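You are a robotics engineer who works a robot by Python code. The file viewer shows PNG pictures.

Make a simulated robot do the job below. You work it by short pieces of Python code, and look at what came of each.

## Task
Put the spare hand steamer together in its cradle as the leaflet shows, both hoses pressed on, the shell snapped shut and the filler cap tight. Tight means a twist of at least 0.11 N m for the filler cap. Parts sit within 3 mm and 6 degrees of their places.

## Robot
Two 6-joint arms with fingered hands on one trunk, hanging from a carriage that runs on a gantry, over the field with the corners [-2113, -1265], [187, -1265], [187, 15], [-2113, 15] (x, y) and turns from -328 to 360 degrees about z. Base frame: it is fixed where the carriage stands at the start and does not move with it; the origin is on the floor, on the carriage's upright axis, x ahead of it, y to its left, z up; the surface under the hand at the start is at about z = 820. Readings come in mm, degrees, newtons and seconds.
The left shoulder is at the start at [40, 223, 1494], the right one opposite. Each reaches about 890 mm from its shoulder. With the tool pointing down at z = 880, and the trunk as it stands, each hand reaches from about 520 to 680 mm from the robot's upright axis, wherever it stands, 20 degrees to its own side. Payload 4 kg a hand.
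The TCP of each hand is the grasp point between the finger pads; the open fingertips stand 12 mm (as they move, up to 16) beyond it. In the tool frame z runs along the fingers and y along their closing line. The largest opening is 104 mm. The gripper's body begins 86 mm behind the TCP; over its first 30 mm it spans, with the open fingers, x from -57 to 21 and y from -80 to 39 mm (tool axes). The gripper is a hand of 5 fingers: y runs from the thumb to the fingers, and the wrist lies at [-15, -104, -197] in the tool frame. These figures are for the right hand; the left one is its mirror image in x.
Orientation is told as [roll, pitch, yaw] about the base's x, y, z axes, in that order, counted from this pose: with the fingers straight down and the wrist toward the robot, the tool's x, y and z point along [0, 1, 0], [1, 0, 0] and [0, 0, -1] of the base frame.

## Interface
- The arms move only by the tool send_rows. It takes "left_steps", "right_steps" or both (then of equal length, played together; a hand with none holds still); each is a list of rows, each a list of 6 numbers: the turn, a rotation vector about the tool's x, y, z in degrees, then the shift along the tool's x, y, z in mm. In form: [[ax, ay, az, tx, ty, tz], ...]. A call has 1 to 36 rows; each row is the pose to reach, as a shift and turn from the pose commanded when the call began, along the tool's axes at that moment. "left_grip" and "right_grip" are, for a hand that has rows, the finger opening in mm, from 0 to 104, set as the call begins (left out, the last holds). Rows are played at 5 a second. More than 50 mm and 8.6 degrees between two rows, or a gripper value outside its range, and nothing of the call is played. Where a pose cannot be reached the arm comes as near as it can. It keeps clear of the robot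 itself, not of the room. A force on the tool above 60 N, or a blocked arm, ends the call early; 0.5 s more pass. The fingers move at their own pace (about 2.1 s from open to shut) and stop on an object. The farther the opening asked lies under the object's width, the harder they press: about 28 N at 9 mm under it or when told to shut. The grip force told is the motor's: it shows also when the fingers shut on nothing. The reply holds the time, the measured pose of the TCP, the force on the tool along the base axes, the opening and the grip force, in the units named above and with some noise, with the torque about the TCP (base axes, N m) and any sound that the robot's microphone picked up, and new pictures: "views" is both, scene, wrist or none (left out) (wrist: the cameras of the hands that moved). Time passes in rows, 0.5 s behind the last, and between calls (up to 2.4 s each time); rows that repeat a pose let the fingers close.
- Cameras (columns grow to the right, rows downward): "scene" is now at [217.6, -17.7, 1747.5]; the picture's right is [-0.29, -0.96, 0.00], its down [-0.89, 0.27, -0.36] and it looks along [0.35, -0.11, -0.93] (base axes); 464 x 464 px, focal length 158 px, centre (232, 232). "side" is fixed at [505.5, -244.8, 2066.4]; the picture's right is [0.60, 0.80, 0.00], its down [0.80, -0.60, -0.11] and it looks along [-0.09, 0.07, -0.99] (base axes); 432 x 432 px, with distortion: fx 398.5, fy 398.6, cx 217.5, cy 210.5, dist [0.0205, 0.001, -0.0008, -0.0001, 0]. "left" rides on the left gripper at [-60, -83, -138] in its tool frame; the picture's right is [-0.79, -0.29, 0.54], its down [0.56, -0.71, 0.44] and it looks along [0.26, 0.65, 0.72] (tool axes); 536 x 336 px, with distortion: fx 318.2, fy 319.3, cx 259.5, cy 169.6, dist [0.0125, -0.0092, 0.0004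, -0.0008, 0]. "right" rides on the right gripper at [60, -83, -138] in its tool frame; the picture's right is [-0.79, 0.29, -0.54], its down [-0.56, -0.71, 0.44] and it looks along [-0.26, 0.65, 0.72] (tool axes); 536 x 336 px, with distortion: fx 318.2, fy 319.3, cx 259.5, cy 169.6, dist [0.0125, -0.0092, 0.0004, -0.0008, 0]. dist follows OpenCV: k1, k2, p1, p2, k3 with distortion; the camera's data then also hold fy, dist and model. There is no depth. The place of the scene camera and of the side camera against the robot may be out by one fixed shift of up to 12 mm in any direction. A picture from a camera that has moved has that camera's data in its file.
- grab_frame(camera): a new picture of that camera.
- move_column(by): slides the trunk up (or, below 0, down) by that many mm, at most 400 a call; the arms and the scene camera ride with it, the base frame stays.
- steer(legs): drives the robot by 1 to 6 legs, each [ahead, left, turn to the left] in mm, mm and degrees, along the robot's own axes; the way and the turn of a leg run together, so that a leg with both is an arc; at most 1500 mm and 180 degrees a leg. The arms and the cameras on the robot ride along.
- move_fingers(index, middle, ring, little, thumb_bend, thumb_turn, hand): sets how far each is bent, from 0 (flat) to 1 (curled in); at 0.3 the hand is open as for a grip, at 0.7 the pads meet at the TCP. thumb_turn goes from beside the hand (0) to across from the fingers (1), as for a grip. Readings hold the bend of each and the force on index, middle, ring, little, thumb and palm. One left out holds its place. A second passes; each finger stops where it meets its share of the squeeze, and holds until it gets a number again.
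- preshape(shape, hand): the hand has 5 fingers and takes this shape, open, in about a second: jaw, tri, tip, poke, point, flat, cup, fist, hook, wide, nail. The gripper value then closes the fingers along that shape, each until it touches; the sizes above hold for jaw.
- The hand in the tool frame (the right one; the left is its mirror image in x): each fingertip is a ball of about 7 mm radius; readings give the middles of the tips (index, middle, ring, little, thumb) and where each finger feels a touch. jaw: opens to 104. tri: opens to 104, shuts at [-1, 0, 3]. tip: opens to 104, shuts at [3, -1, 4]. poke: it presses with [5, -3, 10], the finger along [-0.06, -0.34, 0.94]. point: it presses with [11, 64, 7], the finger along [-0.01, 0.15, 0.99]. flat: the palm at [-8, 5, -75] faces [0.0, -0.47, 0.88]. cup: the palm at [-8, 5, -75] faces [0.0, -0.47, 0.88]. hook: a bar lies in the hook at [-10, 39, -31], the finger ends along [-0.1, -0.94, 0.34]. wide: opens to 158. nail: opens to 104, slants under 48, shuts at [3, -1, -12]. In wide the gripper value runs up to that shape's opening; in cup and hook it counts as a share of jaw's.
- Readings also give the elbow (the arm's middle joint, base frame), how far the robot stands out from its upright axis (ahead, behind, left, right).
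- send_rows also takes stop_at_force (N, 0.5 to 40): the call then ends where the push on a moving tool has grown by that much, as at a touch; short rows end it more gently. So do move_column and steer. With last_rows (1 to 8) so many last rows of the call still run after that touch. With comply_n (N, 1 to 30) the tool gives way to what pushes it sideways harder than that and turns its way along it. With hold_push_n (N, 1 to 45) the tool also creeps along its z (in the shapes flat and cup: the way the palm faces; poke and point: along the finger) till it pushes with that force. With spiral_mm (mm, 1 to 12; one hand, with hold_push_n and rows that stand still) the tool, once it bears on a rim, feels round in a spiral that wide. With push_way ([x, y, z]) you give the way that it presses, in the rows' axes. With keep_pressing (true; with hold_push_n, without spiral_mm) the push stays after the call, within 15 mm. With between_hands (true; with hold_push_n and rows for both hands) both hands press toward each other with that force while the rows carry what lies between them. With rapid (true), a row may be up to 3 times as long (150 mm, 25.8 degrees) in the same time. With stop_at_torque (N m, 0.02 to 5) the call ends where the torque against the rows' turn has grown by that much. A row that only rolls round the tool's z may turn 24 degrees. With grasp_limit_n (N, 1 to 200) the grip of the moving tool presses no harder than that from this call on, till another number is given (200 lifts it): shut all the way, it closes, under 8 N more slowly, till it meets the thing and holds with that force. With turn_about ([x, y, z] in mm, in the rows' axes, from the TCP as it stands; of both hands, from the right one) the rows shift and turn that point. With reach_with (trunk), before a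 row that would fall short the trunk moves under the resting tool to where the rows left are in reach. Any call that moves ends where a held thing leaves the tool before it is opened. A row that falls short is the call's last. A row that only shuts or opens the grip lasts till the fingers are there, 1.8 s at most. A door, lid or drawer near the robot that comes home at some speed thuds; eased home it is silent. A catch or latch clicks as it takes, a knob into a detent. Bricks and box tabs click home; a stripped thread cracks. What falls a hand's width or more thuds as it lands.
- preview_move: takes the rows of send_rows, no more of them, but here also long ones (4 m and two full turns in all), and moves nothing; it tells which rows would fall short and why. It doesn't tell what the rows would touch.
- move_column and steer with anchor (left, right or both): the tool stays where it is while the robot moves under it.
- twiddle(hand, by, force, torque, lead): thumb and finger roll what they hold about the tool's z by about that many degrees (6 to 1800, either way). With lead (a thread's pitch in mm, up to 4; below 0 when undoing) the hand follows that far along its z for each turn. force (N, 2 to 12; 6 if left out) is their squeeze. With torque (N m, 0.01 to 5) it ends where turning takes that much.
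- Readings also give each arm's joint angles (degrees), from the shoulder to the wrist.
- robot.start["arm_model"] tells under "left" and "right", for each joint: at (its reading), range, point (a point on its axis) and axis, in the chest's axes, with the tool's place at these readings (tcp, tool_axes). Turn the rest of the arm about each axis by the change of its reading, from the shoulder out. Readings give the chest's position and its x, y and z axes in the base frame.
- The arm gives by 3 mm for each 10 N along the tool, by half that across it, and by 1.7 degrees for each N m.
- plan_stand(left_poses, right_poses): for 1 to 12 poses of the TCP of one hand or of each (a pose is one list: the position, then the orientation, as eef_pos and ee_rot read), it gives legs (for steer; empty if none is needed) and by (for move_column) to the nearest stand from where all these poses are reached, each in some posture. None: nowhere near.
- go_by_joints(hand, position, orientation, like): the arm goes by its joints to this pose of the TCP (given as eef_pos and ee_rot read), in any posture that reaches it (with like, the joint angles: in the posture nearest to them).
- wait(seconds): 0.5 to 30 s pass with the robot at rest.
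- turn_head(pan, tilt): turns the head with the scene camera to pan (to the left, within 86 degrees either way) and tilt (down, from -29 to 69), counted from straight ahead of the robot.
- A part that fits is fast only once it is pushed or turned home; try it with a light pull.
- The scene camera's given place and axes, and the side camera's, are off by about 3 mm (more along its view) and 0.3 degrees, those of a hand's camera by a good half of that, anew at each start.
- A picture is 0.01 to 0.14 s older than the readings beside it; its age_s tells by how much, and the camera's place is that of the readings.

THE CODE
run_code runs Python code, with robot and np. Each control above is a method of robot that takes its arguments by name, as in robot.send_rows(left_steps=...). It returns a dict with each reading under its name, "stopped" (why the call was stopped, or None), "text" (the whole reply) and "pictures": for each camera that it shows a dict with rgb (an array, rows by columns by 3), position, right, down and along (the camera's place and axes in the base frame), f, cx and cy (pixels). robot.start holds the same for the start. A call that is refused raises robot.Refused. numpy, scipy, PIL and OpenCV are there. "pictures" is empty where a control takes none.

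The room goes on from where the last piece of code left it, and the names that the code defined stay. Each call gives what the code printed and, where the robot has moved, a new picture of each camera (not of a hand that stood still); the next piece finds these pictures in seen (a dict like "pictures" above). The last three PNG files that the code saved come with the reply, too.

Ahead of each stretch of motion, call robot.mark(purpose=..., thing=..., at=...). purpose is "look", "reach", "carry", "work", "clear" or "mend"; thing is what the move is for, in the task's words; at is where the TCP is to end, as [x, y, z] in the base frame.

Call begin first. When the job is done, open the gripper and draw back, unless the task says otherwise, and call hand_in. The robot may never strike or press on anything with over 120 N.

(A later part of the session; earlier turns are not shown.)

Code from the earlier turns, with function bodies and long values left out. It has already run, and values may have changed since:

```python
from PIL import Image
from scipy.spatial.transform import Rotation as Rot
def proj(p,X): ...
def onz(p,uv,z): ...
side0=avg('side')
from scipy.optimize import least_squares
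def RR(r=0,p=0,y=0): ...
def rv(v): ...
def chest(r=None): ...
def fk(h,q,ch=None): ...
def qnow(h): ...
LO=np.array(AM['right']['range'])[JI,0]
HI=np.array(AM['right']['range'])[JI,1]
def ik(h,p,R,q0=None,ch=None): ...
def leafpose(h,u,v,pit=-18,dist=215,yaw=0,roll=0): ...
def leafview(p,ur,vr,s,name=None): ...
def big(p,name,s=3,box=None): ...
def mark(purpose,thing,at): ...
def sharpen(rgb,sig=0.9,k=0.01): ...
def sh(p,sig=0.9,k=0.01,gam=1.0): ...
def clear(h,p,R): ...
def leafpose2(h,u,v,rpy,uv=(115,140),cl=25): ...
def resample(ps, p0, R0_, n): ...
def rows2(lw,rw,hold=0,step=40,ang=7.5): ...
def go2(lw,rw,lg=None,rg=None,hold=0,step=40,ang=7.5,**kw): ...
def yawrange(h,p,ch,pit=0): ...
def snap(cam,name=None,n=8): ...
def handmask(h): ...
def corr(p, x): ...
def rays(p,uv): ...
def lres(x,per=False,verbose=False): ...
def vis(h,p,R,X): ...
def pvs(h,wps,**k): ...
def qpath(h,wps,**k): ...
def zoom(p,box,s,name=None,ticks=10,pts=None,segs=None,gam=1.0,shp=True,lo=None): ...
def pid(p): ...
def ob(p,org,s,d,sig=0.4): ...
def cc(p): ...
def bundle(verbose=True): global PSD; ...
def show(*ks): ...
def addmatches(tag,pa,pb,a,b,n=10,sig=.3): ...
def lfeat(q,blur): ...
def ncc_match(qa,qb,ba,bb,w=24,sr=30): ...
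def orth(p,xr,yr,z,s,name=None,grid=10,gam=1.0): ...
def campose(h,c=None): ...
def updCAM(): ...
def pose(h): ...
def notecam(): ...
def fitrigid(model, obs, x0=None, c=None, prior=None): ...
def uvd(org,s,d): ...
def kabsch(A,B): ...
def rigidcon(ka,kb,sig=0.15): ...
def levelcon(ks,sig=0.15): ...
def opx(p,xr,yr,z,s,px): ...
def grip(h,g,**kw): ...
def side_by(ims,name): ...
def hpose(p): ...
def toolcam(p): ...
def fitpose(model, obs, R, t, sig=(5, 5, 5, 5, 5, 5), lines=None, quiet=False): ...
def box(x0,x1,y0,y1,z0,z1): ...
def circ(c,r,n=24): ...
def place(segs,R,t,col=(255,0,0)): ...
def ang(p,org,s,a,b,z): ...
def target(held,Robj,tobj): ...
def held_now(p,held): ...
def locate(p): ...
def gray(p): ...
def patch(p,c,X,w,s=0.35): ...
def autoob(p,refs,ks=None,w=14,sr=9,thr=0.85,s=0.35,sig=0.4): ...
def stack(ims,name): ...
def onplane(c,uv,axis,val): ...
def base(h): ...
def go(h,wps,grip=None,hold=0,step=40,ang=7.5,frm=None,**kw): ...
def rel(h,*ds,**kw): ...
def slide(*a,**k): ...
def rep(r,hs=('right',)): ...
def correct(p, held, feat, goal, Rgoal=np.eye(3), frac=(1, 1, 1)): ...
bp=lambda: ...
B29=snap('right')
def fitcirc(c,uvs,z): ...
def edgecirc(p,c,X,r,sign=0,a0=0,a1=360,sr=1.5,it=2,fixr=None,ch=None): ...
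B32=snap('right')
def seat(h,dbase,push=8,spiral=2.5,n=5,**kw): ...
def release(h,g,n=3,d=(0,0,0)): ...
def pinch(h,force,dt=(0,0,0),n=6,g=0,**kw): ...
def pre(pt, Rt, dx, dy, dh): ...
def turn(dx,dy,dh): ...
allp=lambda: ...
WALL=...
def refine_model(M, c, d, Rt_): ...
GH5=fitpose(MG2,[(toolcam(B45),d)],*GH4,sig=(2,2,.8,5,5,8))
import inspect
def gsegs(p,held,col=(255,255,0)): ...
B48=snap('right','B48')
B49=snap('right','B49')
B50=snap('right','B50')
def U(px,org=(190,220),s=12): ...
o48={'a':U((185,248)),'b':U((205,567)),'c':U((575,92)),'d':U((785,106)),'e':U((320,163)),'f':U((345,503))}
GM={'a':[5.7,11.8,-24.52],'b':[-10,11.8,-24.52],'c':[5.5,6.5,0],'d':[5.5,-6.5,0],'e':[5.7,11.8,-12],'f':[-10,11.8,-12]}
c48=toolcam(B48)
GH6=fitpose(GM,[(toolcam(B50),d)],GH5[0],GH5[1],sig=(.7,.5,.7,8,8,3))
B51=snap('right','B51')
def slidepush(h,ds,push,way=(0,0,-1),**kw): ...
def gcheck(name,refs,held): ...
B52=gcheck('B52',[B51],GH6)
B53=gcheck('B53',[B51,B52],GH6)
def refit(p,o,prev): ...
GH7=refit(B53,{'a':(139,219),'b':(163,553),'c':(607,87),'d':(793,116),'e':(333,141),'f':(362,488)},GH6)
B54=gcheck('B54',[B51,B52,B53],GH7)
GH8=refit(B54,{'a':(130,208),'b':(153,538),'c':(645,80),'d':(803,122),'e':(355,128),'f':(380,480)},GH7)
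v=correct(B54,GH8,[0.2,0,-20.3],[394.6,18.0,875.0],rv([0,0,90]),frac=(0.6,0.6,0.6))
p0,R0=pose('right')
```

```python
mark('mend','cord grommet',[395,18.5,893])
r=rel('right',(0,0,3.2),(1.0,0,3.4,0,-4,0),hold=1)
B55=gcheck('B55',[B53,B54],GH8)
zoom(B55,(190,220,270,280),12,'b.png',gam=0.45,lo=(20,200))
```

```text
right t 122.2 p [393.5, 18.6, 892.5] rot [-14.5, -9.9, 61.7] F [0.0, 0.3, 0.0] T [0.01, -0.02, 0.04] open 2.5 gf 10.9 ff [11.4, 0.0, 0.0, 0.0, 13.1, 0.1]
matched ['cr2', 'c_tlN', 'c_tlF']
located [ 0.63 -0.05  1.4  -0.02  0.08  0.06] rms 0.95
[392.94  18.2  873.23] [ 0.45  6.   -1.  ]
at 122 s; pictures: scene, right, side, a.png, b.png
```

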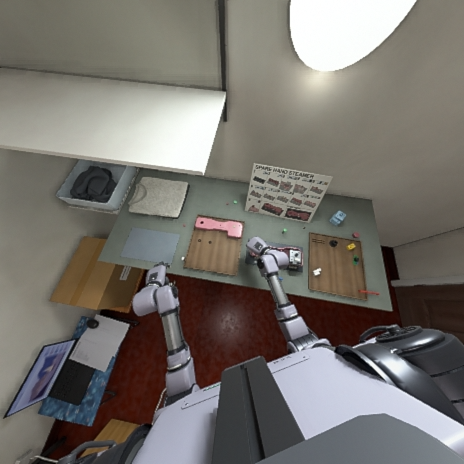

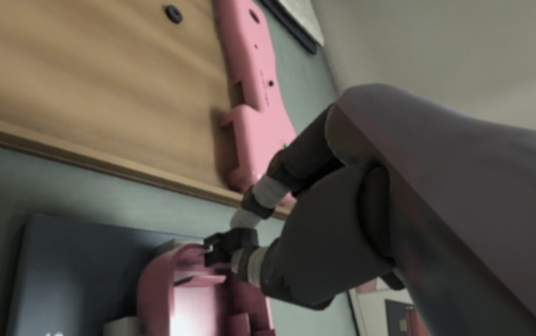

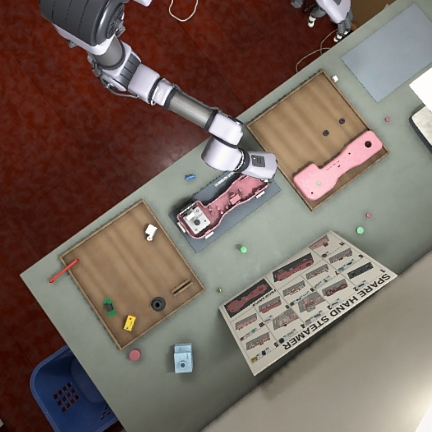

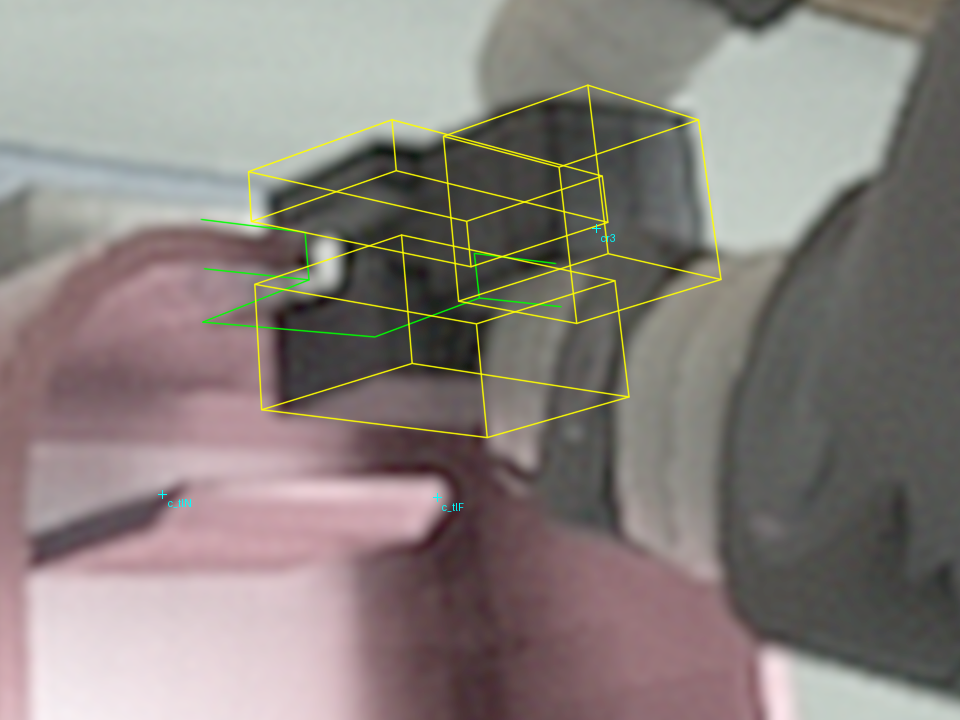

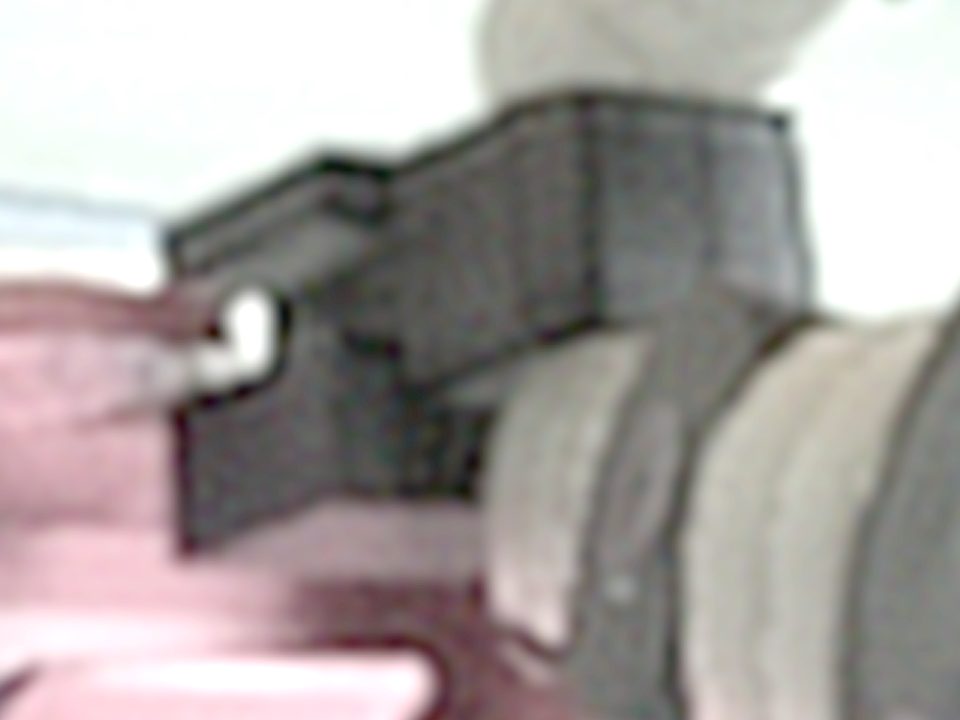

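```python
GH9=refit(B55,{'a':(163,236),'b':(181,555),'c':(578,89),'d':(786,110),'e':(325,150),'f':(342,500)},GH5)
c=cc(B55); print(onz(c,U((225,320)),872.7))
zoom(c,(170,215,290,305),8,'a.png',segs=WALL+gsegs(B55,GH9),gam=0.55)
```

```text
fit [-0.1  -0.06 -0.14  1.17  3.84  0.16] +- [0.23 0.28 0.5  0.87 0.86 0.78] res px [ 0.2 -0.2  0.1  0.2  0.6  0.  -0.3 -0.  -0.6  0.3 -0.1 -0.3]
centre [397.59  18.75 872.45] near [389.68  18.92 871.22] far [405.49  18.59 873.69] [ 0.79 -8.88 -1.15]
[384.33  18.18 872.7 ]
at 122 s; pictures: a.png
```

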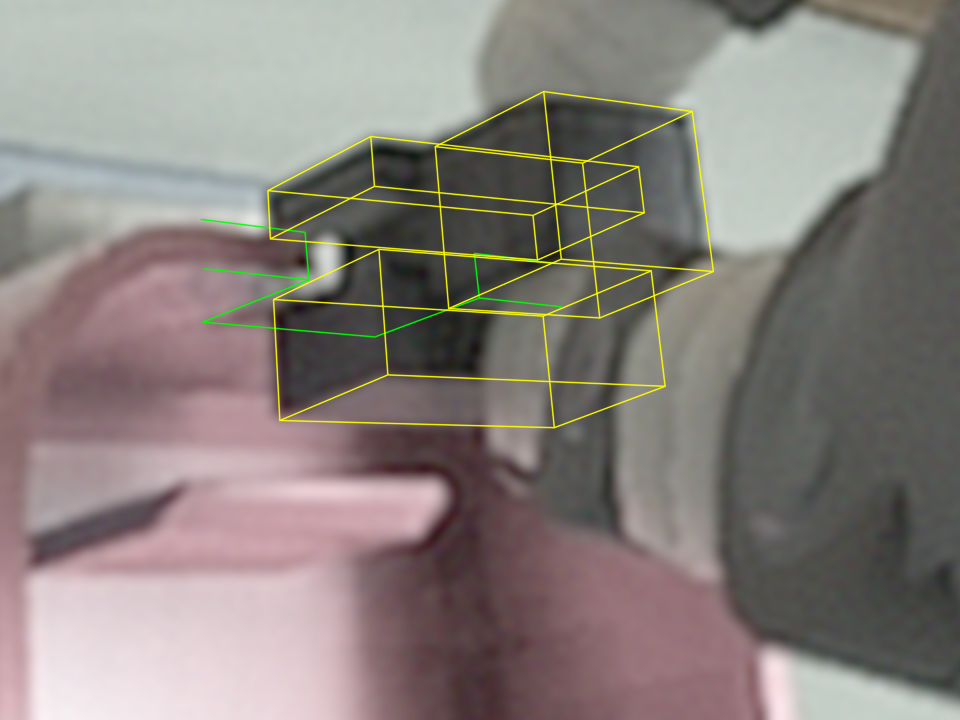

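```python
r=rel('right',(-2.5,-0.3,0.7,0,1,0),(-4.6,-0.6,0.9,0,2,0),hold=1)
B56=gcheck('B56',[B55,B54],GH9)
zoom(B56,(190,220,270,280),12,'b.png',gam=0.45,lo=(20,200))
```

```text
right t 122.8 p [391.4, 19.1, 893.7] rot [-12.8, -9.2, 61.4] F [1.4, 0.7, 0.6] T [0.01, 0.03, -0.01] open 2.5 gf 11.1 ff [11.4, 0.0, 0.0, 0.0, 12.8, 0.1]
matched ['cr2', 'c_tlN', 'c_tlF']
located [ 0.43  0.37  1.16 -0.03  0.06  0.03] rms 0.63
[393.53  18.35 874.38] [ 1.   -7.03 -1.25]
at 123 s; pictures: scene, right, side, a.png, b.png
```

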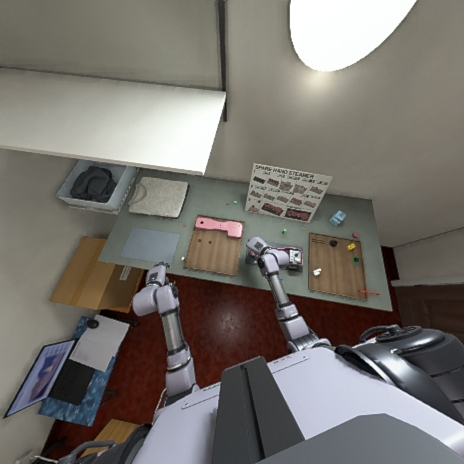

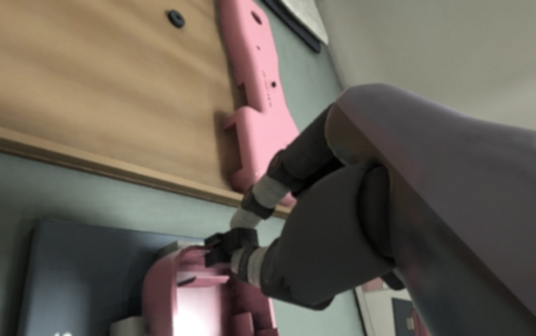

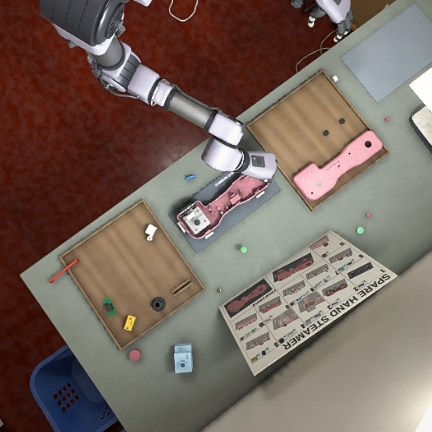

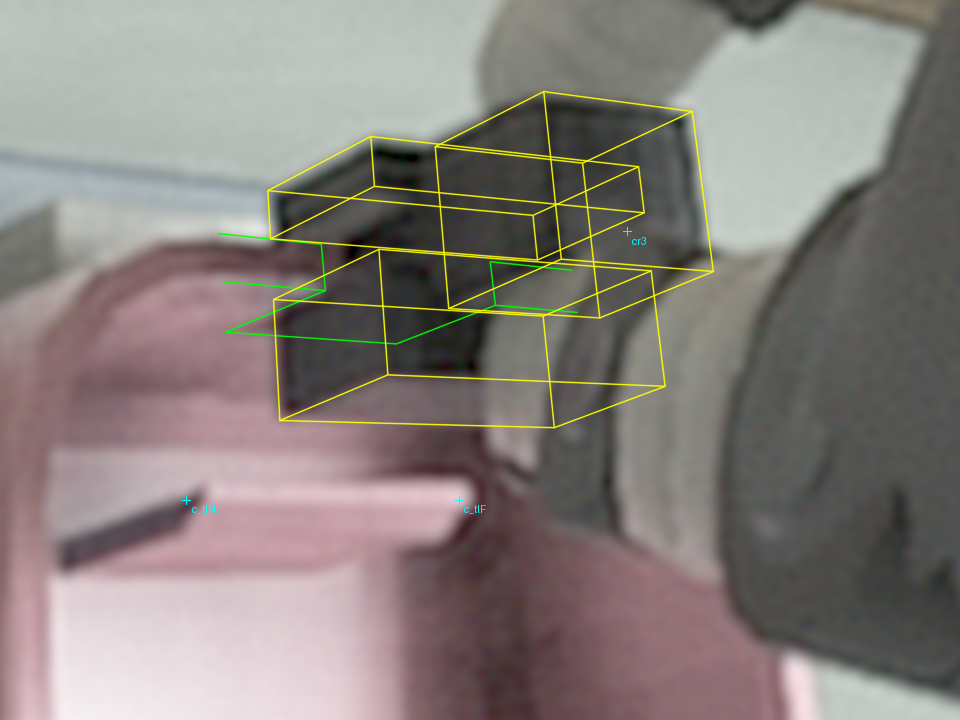

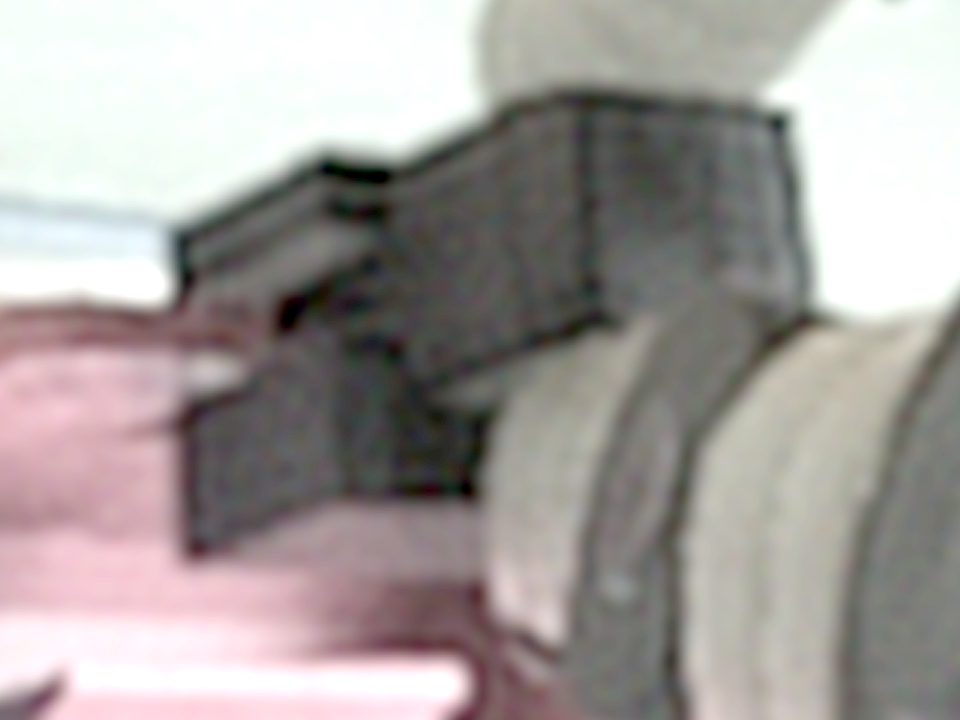

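```python
mark('work','cord grommet',[394,18.5,883])
r=rel('right',(0.3,0,-2,0,1,0),(1.0,0,-4.5,0,3,0),(1.9,0,-7,0,5.5,0),(2.4,0,-10,0,7,0),(2.4,0,-14,0,7,0),stop_at_force=4.5)
B57=gcheck('B57',[B55,B56,B51],GH9)
zoom(B57,(190,220,270,280),12,'b.png',gam=0.45,lo=(20,200))
```

```text
STOPPED: stopped in row 5 (right hand): the force on the tool changed by as much as was asked; the commanded pose now l
right t 124.6 p [393.3, 17.7, 881.6] rot [-5.7, -7.6, 60.7] F [1.2, -1.5, 2.6] T [-0.05, -0.02, 0.0] open 2.3 gf 10.6 ff [11.0, 0.1, 0.1, 0.0, 14.5, 0.0]
matched ['cr2']
[392.25  19.19 860.26] [ 3.02 -0.06 -0.89]
at 125 s; pictures: scene, right, side, a.png, b.png
```

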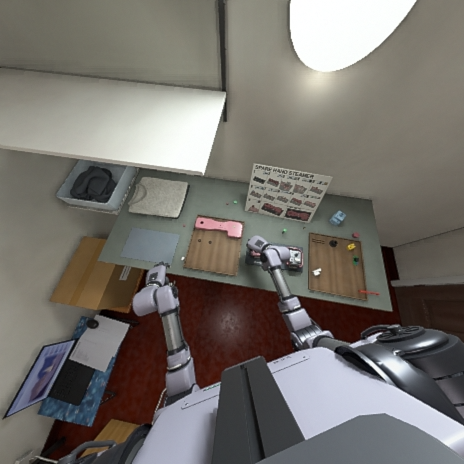

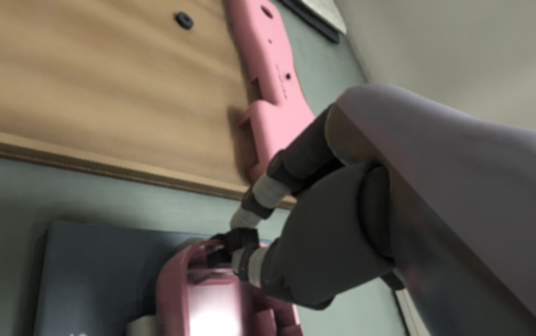

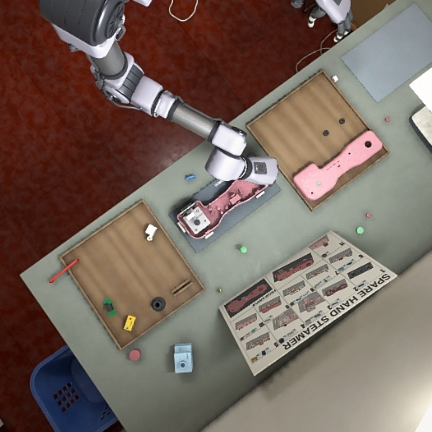

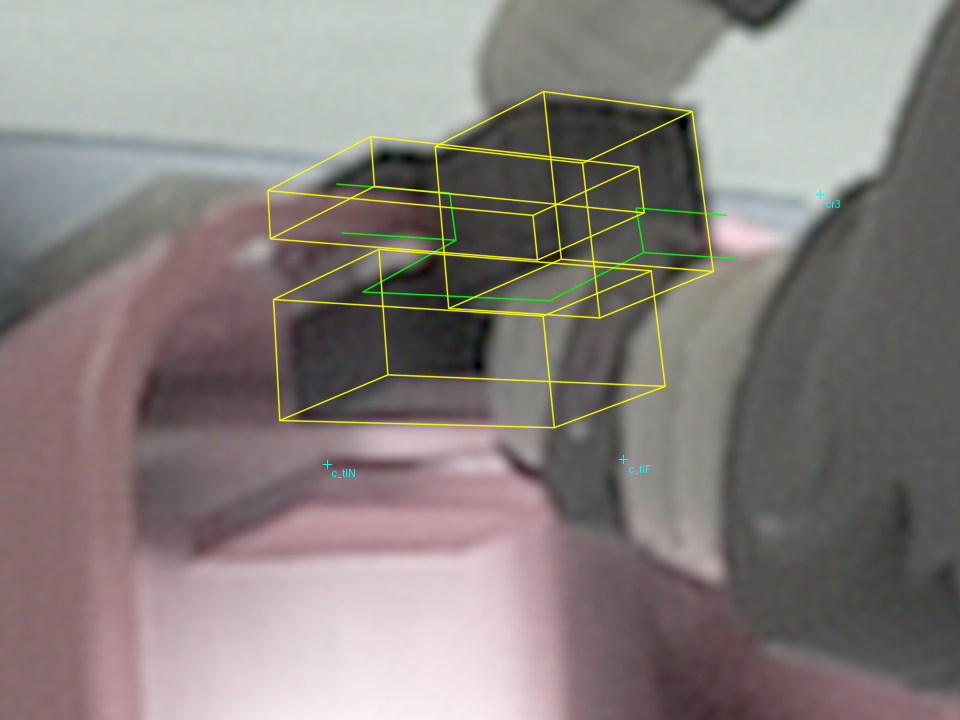

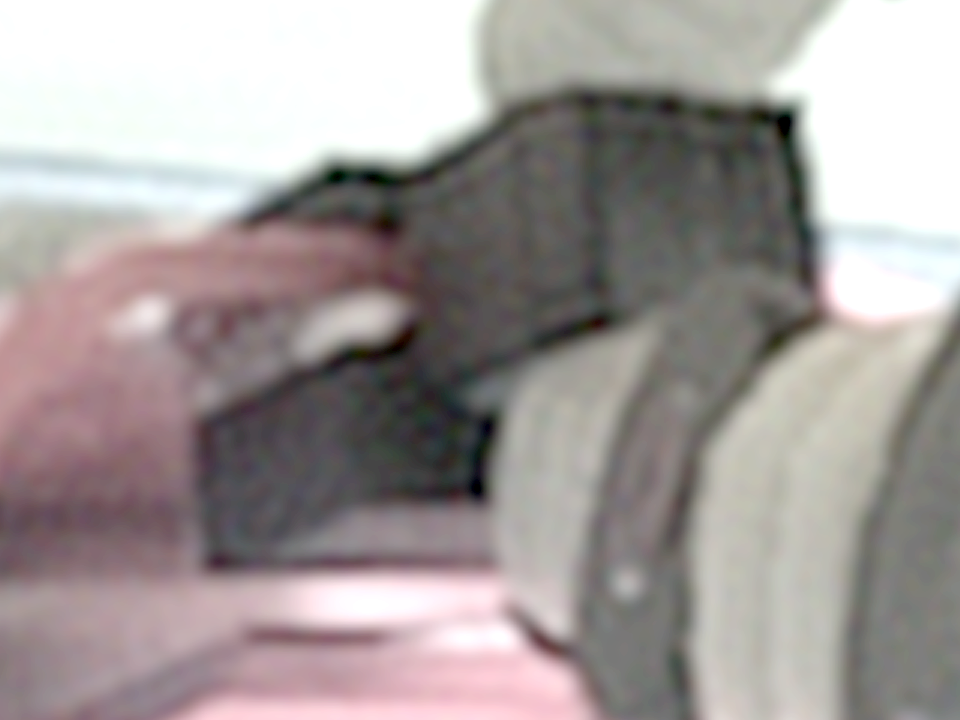

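```python
r=slidepush('right',[(0,0.4,0)]*6,11)
B58=gcheck('B58',[B57],GH9)
```

```text
right t 126.0 p [392.9, 18.9, 880.5] rot [-5.7, -7.9, 60.5] F [1.7, -2.9, 9.7] T [-0.09, 0.04, -0.05] open 2.5 gf 11.1 ff [10.9, 0.1, 0.1, 0.0, 19.4, 0.0]
["right joints allow a turn about the tool's z of: [20.0, -140.0]"]
matched ['cr2']
[393.42  19.04 860.71] [ 2.94 -0.23 -0.97]
at 126 s; pictures: scene, side, a.png
```

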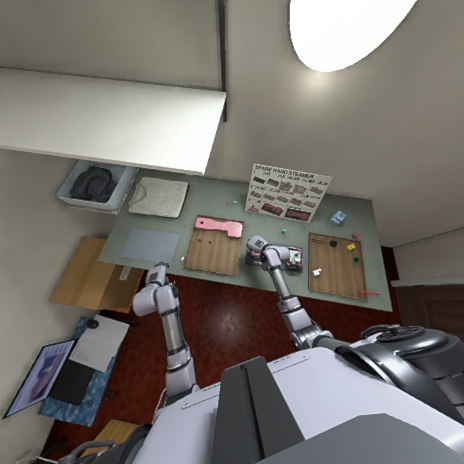

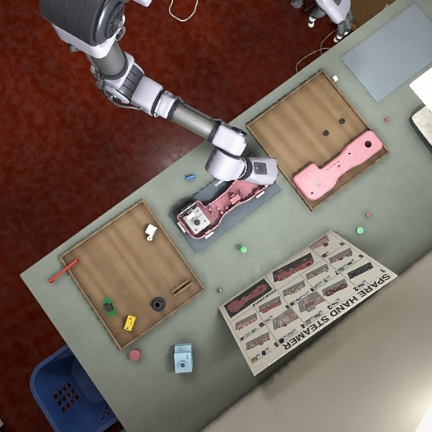

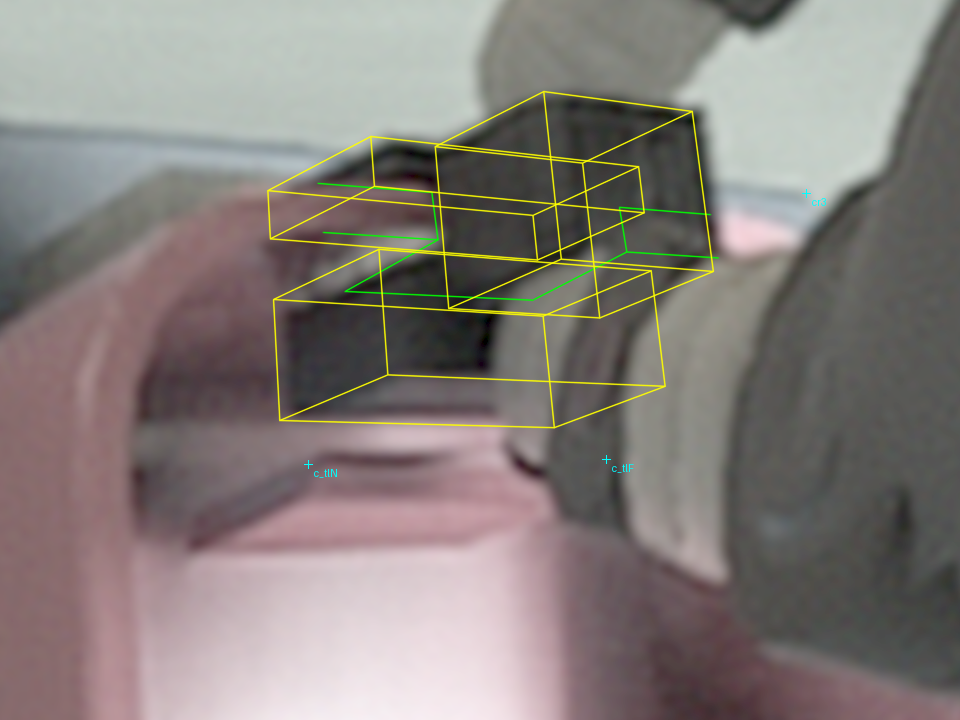

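```python
X=np.array([510,-578,840.])
cands=[]
for n in [k for k in globals() if k[0] in 'AB' and k[1:2].isdigit()]:
    q=globals()[n]
    if not isinstance(q,dict) or 'rgb' not in q: continue
    c=cc(q)
    if (X-c['position'])@c['along']>0:
        u=proj(c,X)
        if 15<u[0]<520 and 15<u[1]<320: cands.append((n,u.round(0),(c['position']-X).round(0)))
for c in cands: print(c)
```

```text
('B9', array([458., 298.]), array([-255.,  401.,  230.]))
('B10', array([473., 297.]), array([-256.,  405.,  213.]))
('B11', array([496., 294.]), array([-254.,  403.,  186.]))
('B12', array([496., 295.]), array([-254.,  403.,  185.]))
('B13', array([470., 297.]), array([-255.,  403.,  216.]))
('B24', array([478., 314.]), array([-227.,  399.,  212.]))
('B24b', array([478., 314.]), array([-227.,  399.,  211.]))
('B25', array([481., 292.]), array([-225.,  400.,  200.]))
('B26', array([481., 292.]), array([-224.,  400.,  199.]))
('B27', array([484., 292.]), array([-225.,  402.,  194.]))
('B28', array([436., 287.]), array([-225.,  372.,  235.]))
('B29', array([254.,  53.]), array([-284.,   10.,  180.]))
('B32', array([221.,  26.]), array([-265.,   39.,  172.]))
('B37', array([333., 133.]), array([-208.,  210.,  184.]))
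('B38', array([370., 139.]), array([-204.,  212.,  150.]))
('B39', array([369., 138.]), array([-204.,  211.,  150.]))
('B40', array([337., 163.]), array([-202.,  215.,  198.]))
at 126 s; pictures: none, as the robot has not moved
```

```python
def grid(ims,name,nc=2):
    w=max(i.width for i in ims);h=max(i.height for i in ims)
    W=Image.new('RGB',(w*nc,h*((len(ims)+nc-1)//nc)))
    for i,im in enumerate(ims): W.paste(im,((i%nc)*w,(i//nc)*h))
    W.save(name)
def around(q,X,hw=30,hh=24,s=10,**k):
    c=cc(q); u=proj(c,np.array(X,float)).round().astype(int); org=(u[0]-hw,u[1]-hh)
    return zoom(c,(org[0],org[1],org[0]+2*hw,org[1]+2*hh),s,**k),org
ORG={}
ims=[]
for n in ['B29','B32','B38','B28']:
    im,ORG[n]=around(globals()[n],X,gam=0.8); ims.append(im)
print(ORG); grid(ims,'a.png')
ims=[]
for n in ['A7','B33','B36','B25']:
    ims.append(orth(globals()[n],(360,425),(-135,-60),862,7,grid=10))
grid(ims,'b.png')
```

```text
{'B29': (np.int64(224), np.int64(29)), 'B32': (np.int64(191), np.int64(2)), 'B38': (np.int64(340), np.int64(115)), 'B28': (np.int64(406), np.int64(263))}
at 126 s; pictures: a.png, b.png
```

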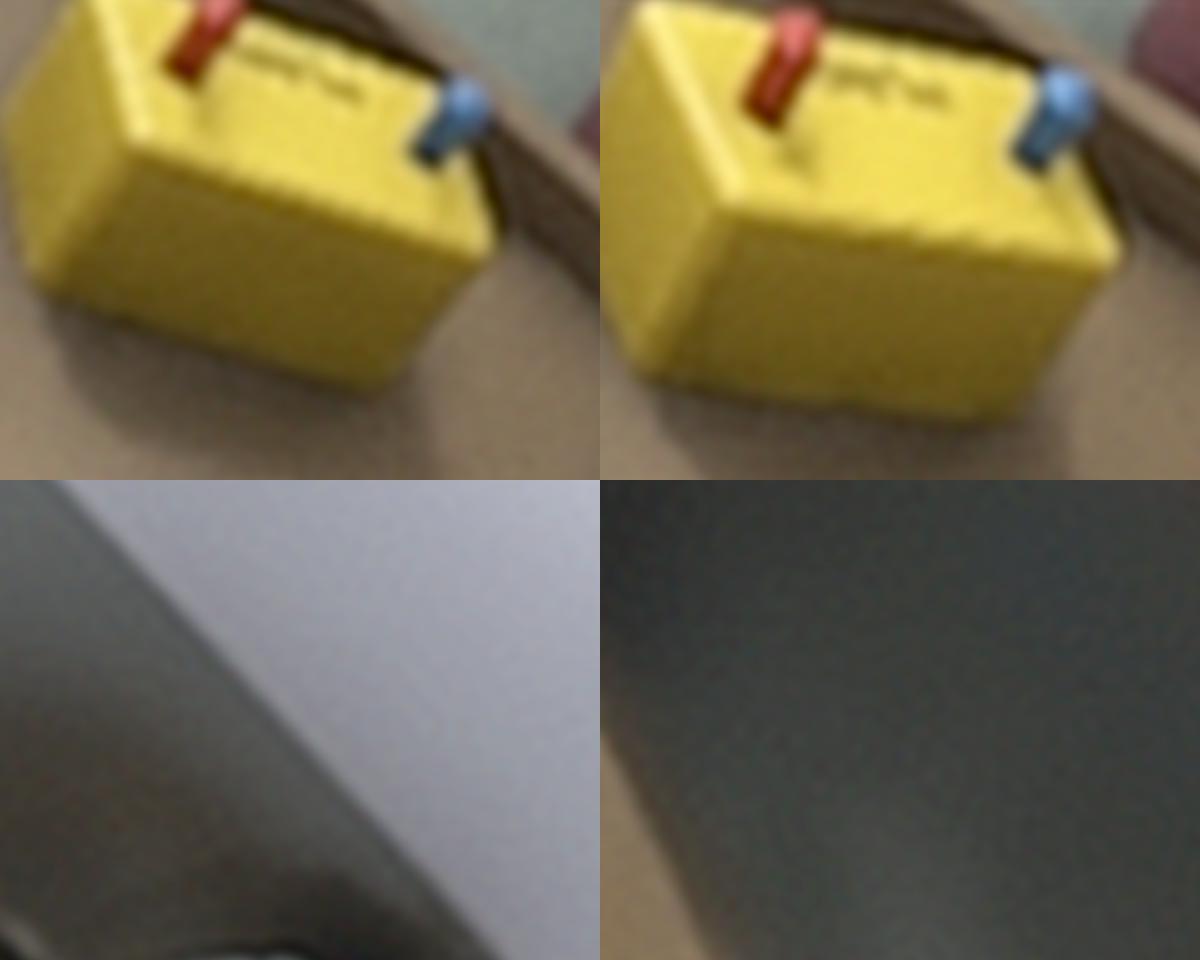

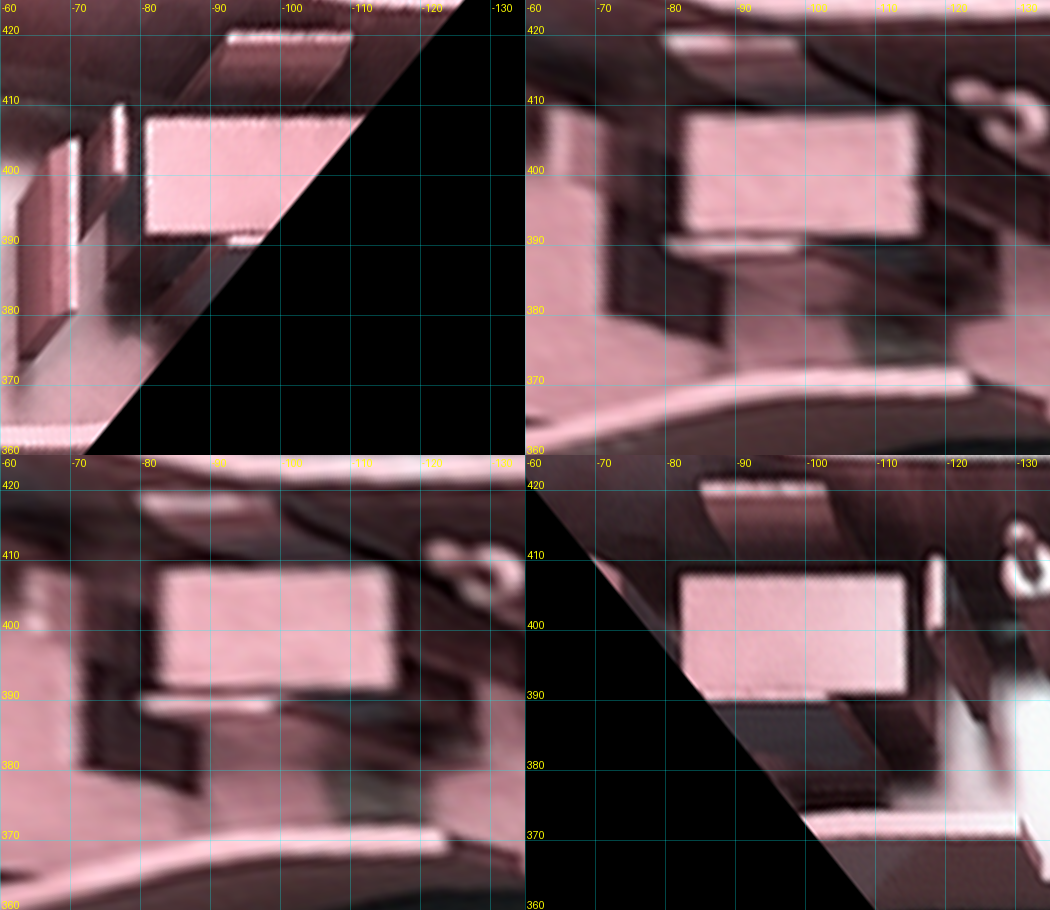

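```python
ims=[]
for n in ['A7','B33','B5','B25']:
    ims.append(orth(globals()[n],(360,425),(-135,-60),868.5,7,grid=10))
grid(ims,'b.png')
ims=[]
for n in ['B29','B32']:
    im,ORG[n]=around(globals()[n],X+[0,0,3],hw=36,hh=30,s=8,gam=0.8); ims.append(im)
print(ORG); grid(ims,'a.png')
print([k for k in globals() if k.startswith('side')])
```

```text
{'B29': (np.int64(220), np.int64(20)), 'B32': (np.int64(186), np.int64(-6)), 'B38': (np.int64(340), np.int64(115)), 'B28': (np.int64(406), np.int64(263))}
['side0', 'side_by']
at 126 s; pictures: b.png, a.png
```

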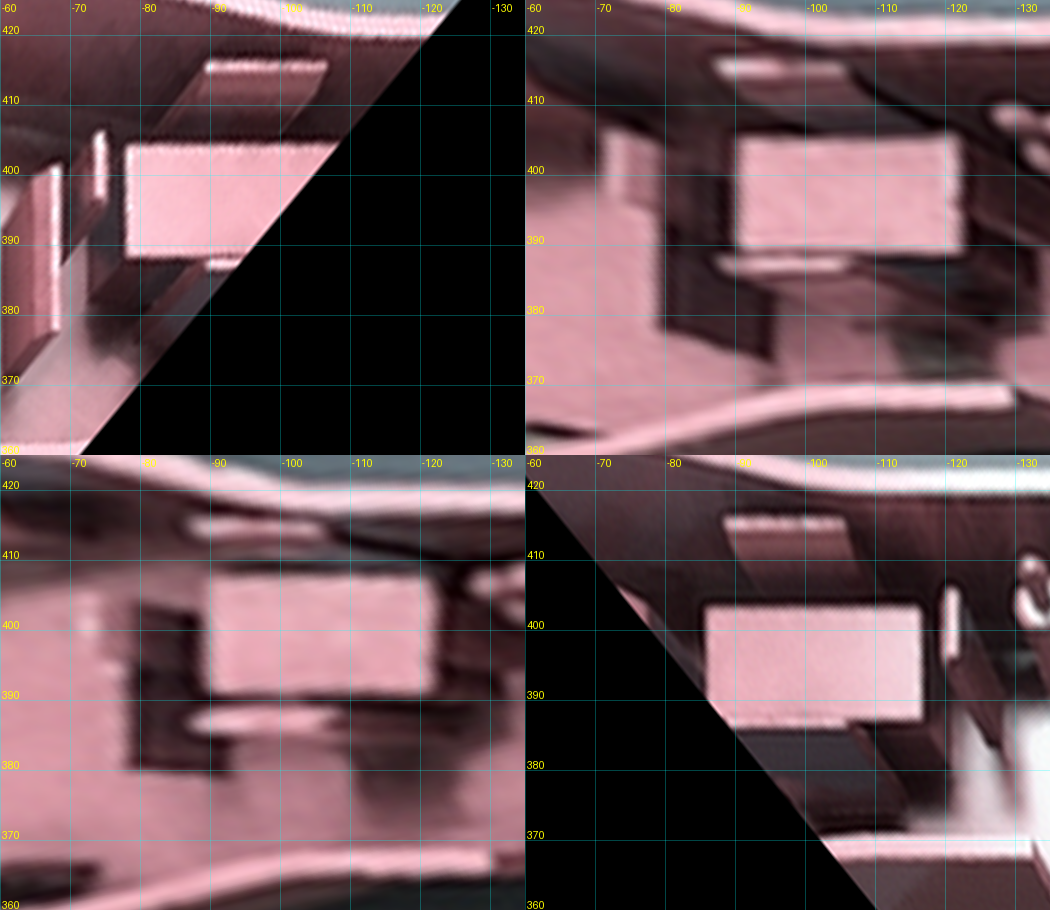

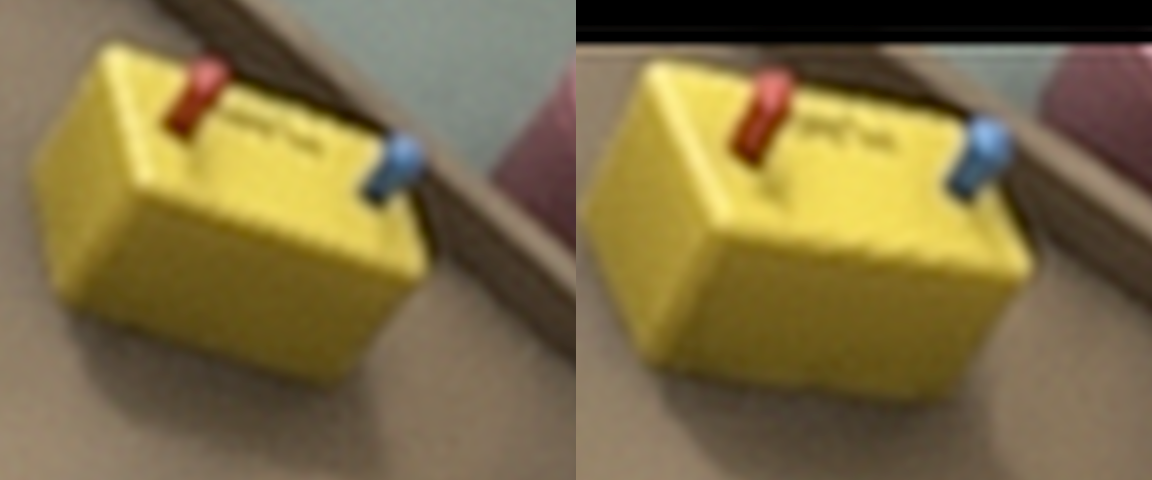

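```python
def UU(n,px,s=8,off=(0,0)): return np.array(ORG[n],float)+(np.array(px,float)-off)/s
o29={'tRf':UU('B29',(108,42)),'tRn':UU('B29',(143,190)),'tBn':UU('B29',(433,270)),'bRn':UU('B29',(60,302)),'bBn':UU('B29',(335,388)),'bRf':UU('B29',(30,172)),'nR0':UU('B29',(181,128)),'nB0':UU('B29',(376,193)),'nR1':UU('B29',(211,69)),'nB1':UU('B29',(407,150))}
f=(576,0)
o32={k:UU('B32',v,8,f) for k,v in {'tRf':(650,60),'tRn':(722,232),'tBn':(1036,268),'bRn':(650,372),'bBn':(955,404),'bRf':(580,207),'nR0':(749,152),'nB0':(963,187),'nR1':(775,84),'nB1':(990,132)}.items()}
# pump frame = assembly frame: +y blue, origin bottom centre
def pumpmodel(L,W,H,a,b,nh,e=0):
    return {'tRf':[-W/2,-L/2,H],'tRn':[W/2,-L/2,H],'tBn':[W/2,L/2,H],'tBf':[-W/2,L/2,H],'bRn':[W/2,-L/2,0],'bBn':[W/2,L/2,0],'bRf':[-W/2,-L/2,0],'bBf':[-W/2,L/2,0],'nR0':[e,-a,H],'nB0':[e,b,H],'nR1':[e,-a,H+nh],'nB1':[e,b,H+nh]}
def ff(x):
    M=pumpmodel(*x[3:10]); R=rv([0,0,x[2]]); t=np.array([x[0],x[1],827.0]); out=[]
    for q,o in ((B29,o29),(B32,o32)):
        out+= [(proj(cc(q),R@np.array(M[k],float)+t)-o[k]) for k in o]
    return np.concatenate(out)
s=least_squares(ff,[510,-578,215,43,25,20,15,15,8,0]); print(s.x.round(1),s.fun.round(1))
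PUMPX=s.x; PM=pumpmodel(*s.x[3:10])
orth(side0,(400,640),(-700,-440),835,4,'a.png',grid=20)
```

```text
[ 512.6 -572.4  215.6   41.9   22.2   21.2   13.9   15.1    8.2   -0.2] [ 0.5  1.3  0.7  0.5  0.2  2.   0.4  2.4  0.9  1.4  0.   1.4 -0.   1.3  0.1  1.5  0.6  2.2  0.9  0.9 -0.5 -1.3  0.2 -2.1 -0.5 -0.6 -0.8 -1.1 -1.4 -1.1 -1.1
 -0.4 -1.1 -1.4 -1.1 -1.  -0.2 -0.6 -0.1 -1.3]
at 126 s; pictures: a.png
```

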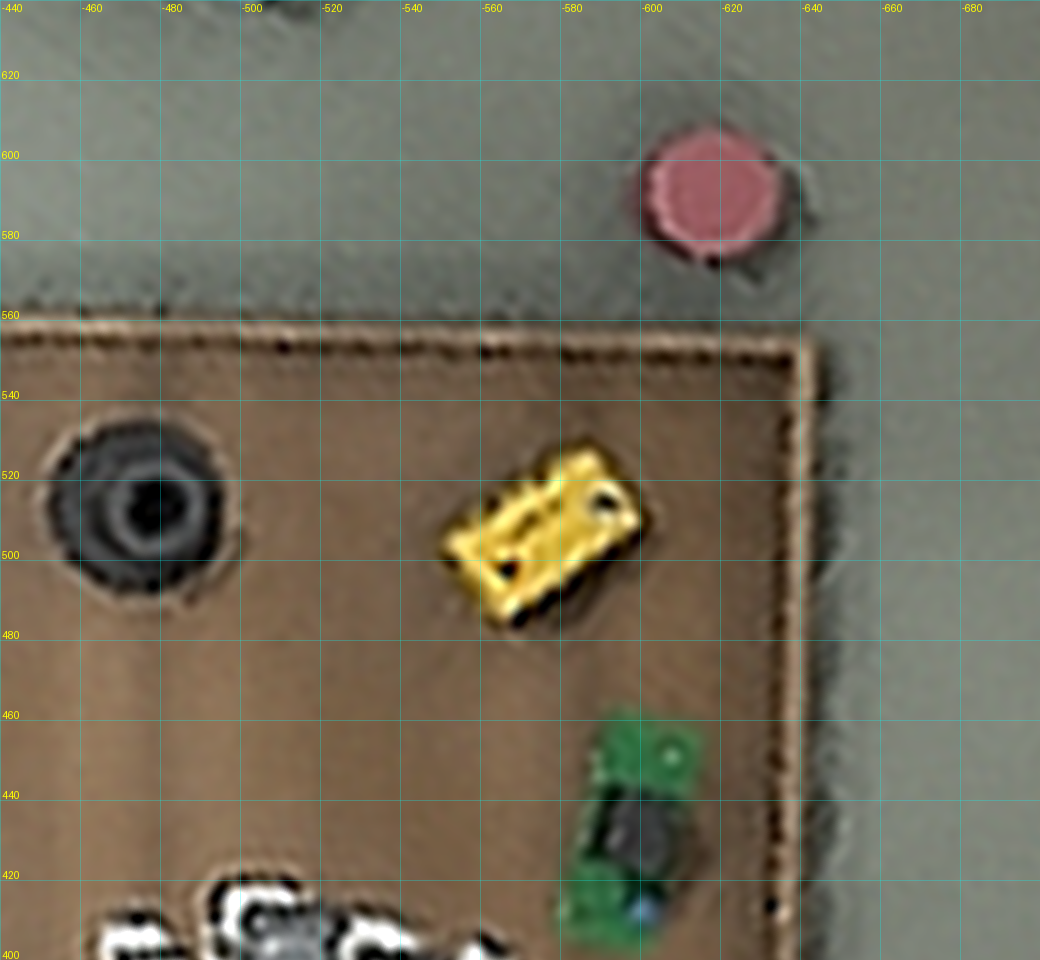

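```python
print(LO,HI); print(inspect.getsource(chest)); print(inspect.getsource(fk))
def chs(x,y,h,z=1494): return np.array([x,y,z],float),rv([0,0,h])
print(chest())
def marg(h,p,R,ch,q0=None):
    best=None
    for q in ([q0] if q0 is not None else [qnow(h),np.array([-20,10,0,90,0,-45,0.])]):
        qq,e=ik(h,p,R,q,ch)
        if best is None or e<best[1]: best=(qq,e)
    return best
T={'pump pick':([510,-574,847],-54.4),'pump place':([401,-97,880],90),'pcb pick':([432,-597,838],-10),'pcb place':([400,-156,880],80)}
for st_ in [(-60,8,26.5),(-60,8,0),(0,8,0),(40,8,0),(40,8,-10),(0,8,-10),(60,-50,0),(100,8,-15),(60,-100,-10)]:
    print(st_)
    for k,(p,y) in T.items():
        q,e=marg('right',np.array(p,float),RR(0,0,y),chs(*st_)); print('   ',k,q.round(0),round(e,1))
```

```text
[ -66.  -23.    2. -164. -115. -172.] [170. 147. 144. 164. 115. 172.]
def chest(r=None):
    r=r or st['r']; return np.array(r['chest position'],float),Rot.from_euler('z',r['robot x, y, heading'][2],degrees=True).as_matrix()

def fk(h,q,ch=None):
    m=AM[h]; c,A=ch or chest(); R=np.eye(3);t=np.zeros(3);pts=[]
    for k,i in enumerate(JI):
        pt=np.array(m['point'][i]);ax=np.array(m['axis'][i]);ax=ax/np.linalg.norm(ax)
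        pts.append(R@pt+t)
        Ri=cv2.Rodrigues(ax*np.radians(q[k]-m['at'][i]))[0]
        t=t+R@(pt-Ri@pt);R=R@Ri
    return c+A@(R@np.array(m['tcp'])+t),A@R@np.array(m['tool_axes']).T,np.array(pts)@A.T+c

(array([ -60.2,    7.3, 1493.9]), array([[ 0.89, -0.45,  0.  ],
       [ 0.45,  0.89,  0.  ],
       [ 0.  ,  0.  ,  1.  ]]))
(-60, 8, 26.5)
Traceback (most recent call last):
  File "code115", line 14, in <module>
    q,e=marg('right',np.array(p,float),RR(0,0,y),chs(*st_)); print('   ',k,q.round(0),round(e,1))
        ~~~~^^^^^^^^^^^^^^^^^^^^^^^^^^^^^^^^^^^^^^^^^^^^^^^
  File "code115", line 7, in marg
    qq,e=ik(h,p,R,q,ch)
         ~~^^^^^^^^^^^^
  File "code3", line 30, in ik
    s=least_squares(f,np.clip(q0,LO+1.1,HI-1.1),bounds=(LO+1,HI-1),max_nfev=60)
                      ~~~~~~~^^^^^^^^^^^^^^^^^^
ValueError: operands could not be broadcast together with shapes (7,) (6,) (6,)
at 126 s; pictures: none, as the robot has not moved
```

```python
def marg(h,p,R,ch,q0=None):
    best=None
    for q in ([q0] if q0 is not None else [np.array([-20,10,90,0,-45,0.]),qnow(h)]):
        qq,e=ik(h,p,R,q,ch)
        if best is None or e<best[1]-0.1: best=(qq,e)
    return best
def stands(T,S,h='right'):
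    for st_ in S:
        print(st_)
        for k,(p,y) in T.items():
            q,e=marg(h,np.array(p,float),RR(0,0,y) if np.isscalar(y) else y,chs(*st_)); print('   ',k,q.round(0),round(e,1))
stands(T,[(-60,8,26.5),(-60,8,0),(0,8,0),(40,8,0),(40,8,-10),(0,8,-10),(60,-50,0),(100,8,-15),(60,-100,-10)])
print(qnow('right'))
```

```text
(-60, 8, 26.5)
    pump pick [  4.  49.  21. 127. -21. -93.] 13.1
    pump place [  12.   18.   68.   58. -103. -133.] 0.0
    pcb pick [  -5.   53.   18.  134.  -51. -130.] 56.7
    pcb place [   5.   27.   72.   70.  -96. -128.] 0.0
(-60, 8, 0)
    pump pick [ 35.  27.  20.  70. -20. -75.] 35.8
    pump place [  45.   -8.   16.   27.  -92. -153.] 12.8
    pcb pick [  30.   36.   22.   85.  -51. -118.] 64.6
    pcb place [  44.   -1.   17.   34.  -92. -151.] 3.6
(0, 8, 0)
    pump pick [ 30.  30.  21.  81. -25. -83.] 6.2
    pump place [  27.   -9.   48.   25. -107. -147.] 0.0
    pcb pick [  25.   39.   22.   91.  -56. -122.] 44.4
    pcb place [  22.   -1.   57.   35. -108. -141.] 0.0
(40, 8, 0)
    pump pick [ 14.  32.  43.  72. -24. -64.] 0.0
    pump place [  17.  -10.   62.   24. -112. -146.] 0.0
    pcb pick [  21.   41.   22.   96.  -59. -126.] 33.1
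    pcb place [  13.   -1.   70.   36. -111. -139.] 0.0
(40, 8, -10)
    pump pick [ 35.  23.  20.  74. -27. -85.] 4.6
    pump place [  26.  -17.   45.   15. -107. -152.] 0.0
    pcb pick [  31.   32.   22.   81.  -58. -123.] 42.7
    pcb place [  22.  -10.   55.   24. -109. -146.] 0.0
(0, 8, -10)
    pump pick [ 38.  21.  19.  67. -23. -80.] 23.9
    pump place [  43.  -16.   14.   20.  -92. -154.] 2.9
    pcb pick [  34.   30.   21.   77.  -55. -120.] 55.8
    pcb place [  34.   -9.   35.   26. -101. -149.] 0.0
(60, -50, 0)
    pump pick [  1.  27.  62.  46. -22. -35.] 0.0
    pump place [  14.  -17.   64.   19. -110. -144.] 0.0
    pcb pick [  20.   39.   22.   99.  -63. -127.] 1.7
    pcb place [  10.   -8.   74.   30. -110. -137.] 0.0
(100, 8, -15)
    pump pick [ 22.  22.  43.  61. -31. -69.] 0.0
    pump place [  15.  -22.   58.    7. -112. -155.] 1.1
    pcb pick [  31.   31.   22.   80.  -62. -126.] 31.7
    pcb place [  13.  -14.   66.   18. -114. -149.] 0.0
(60, -100, -10)
    pump pick [ 10.  14.  62.  32. -28. -39.] 0.0
    pump place [  44.  -22.    3.   24.  -84. -153.] 28.4
    pcb pick [  16.   28.   45.   81.  -60. -110.] 0.0
    pcb place [  17.  -21.   58.   15. -105. -142.] 0.0
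[-11.8  -3.1  96.1  24.5 -46.2 -48.6]
at 126 s; pictures: none, as the robot has not moved
```

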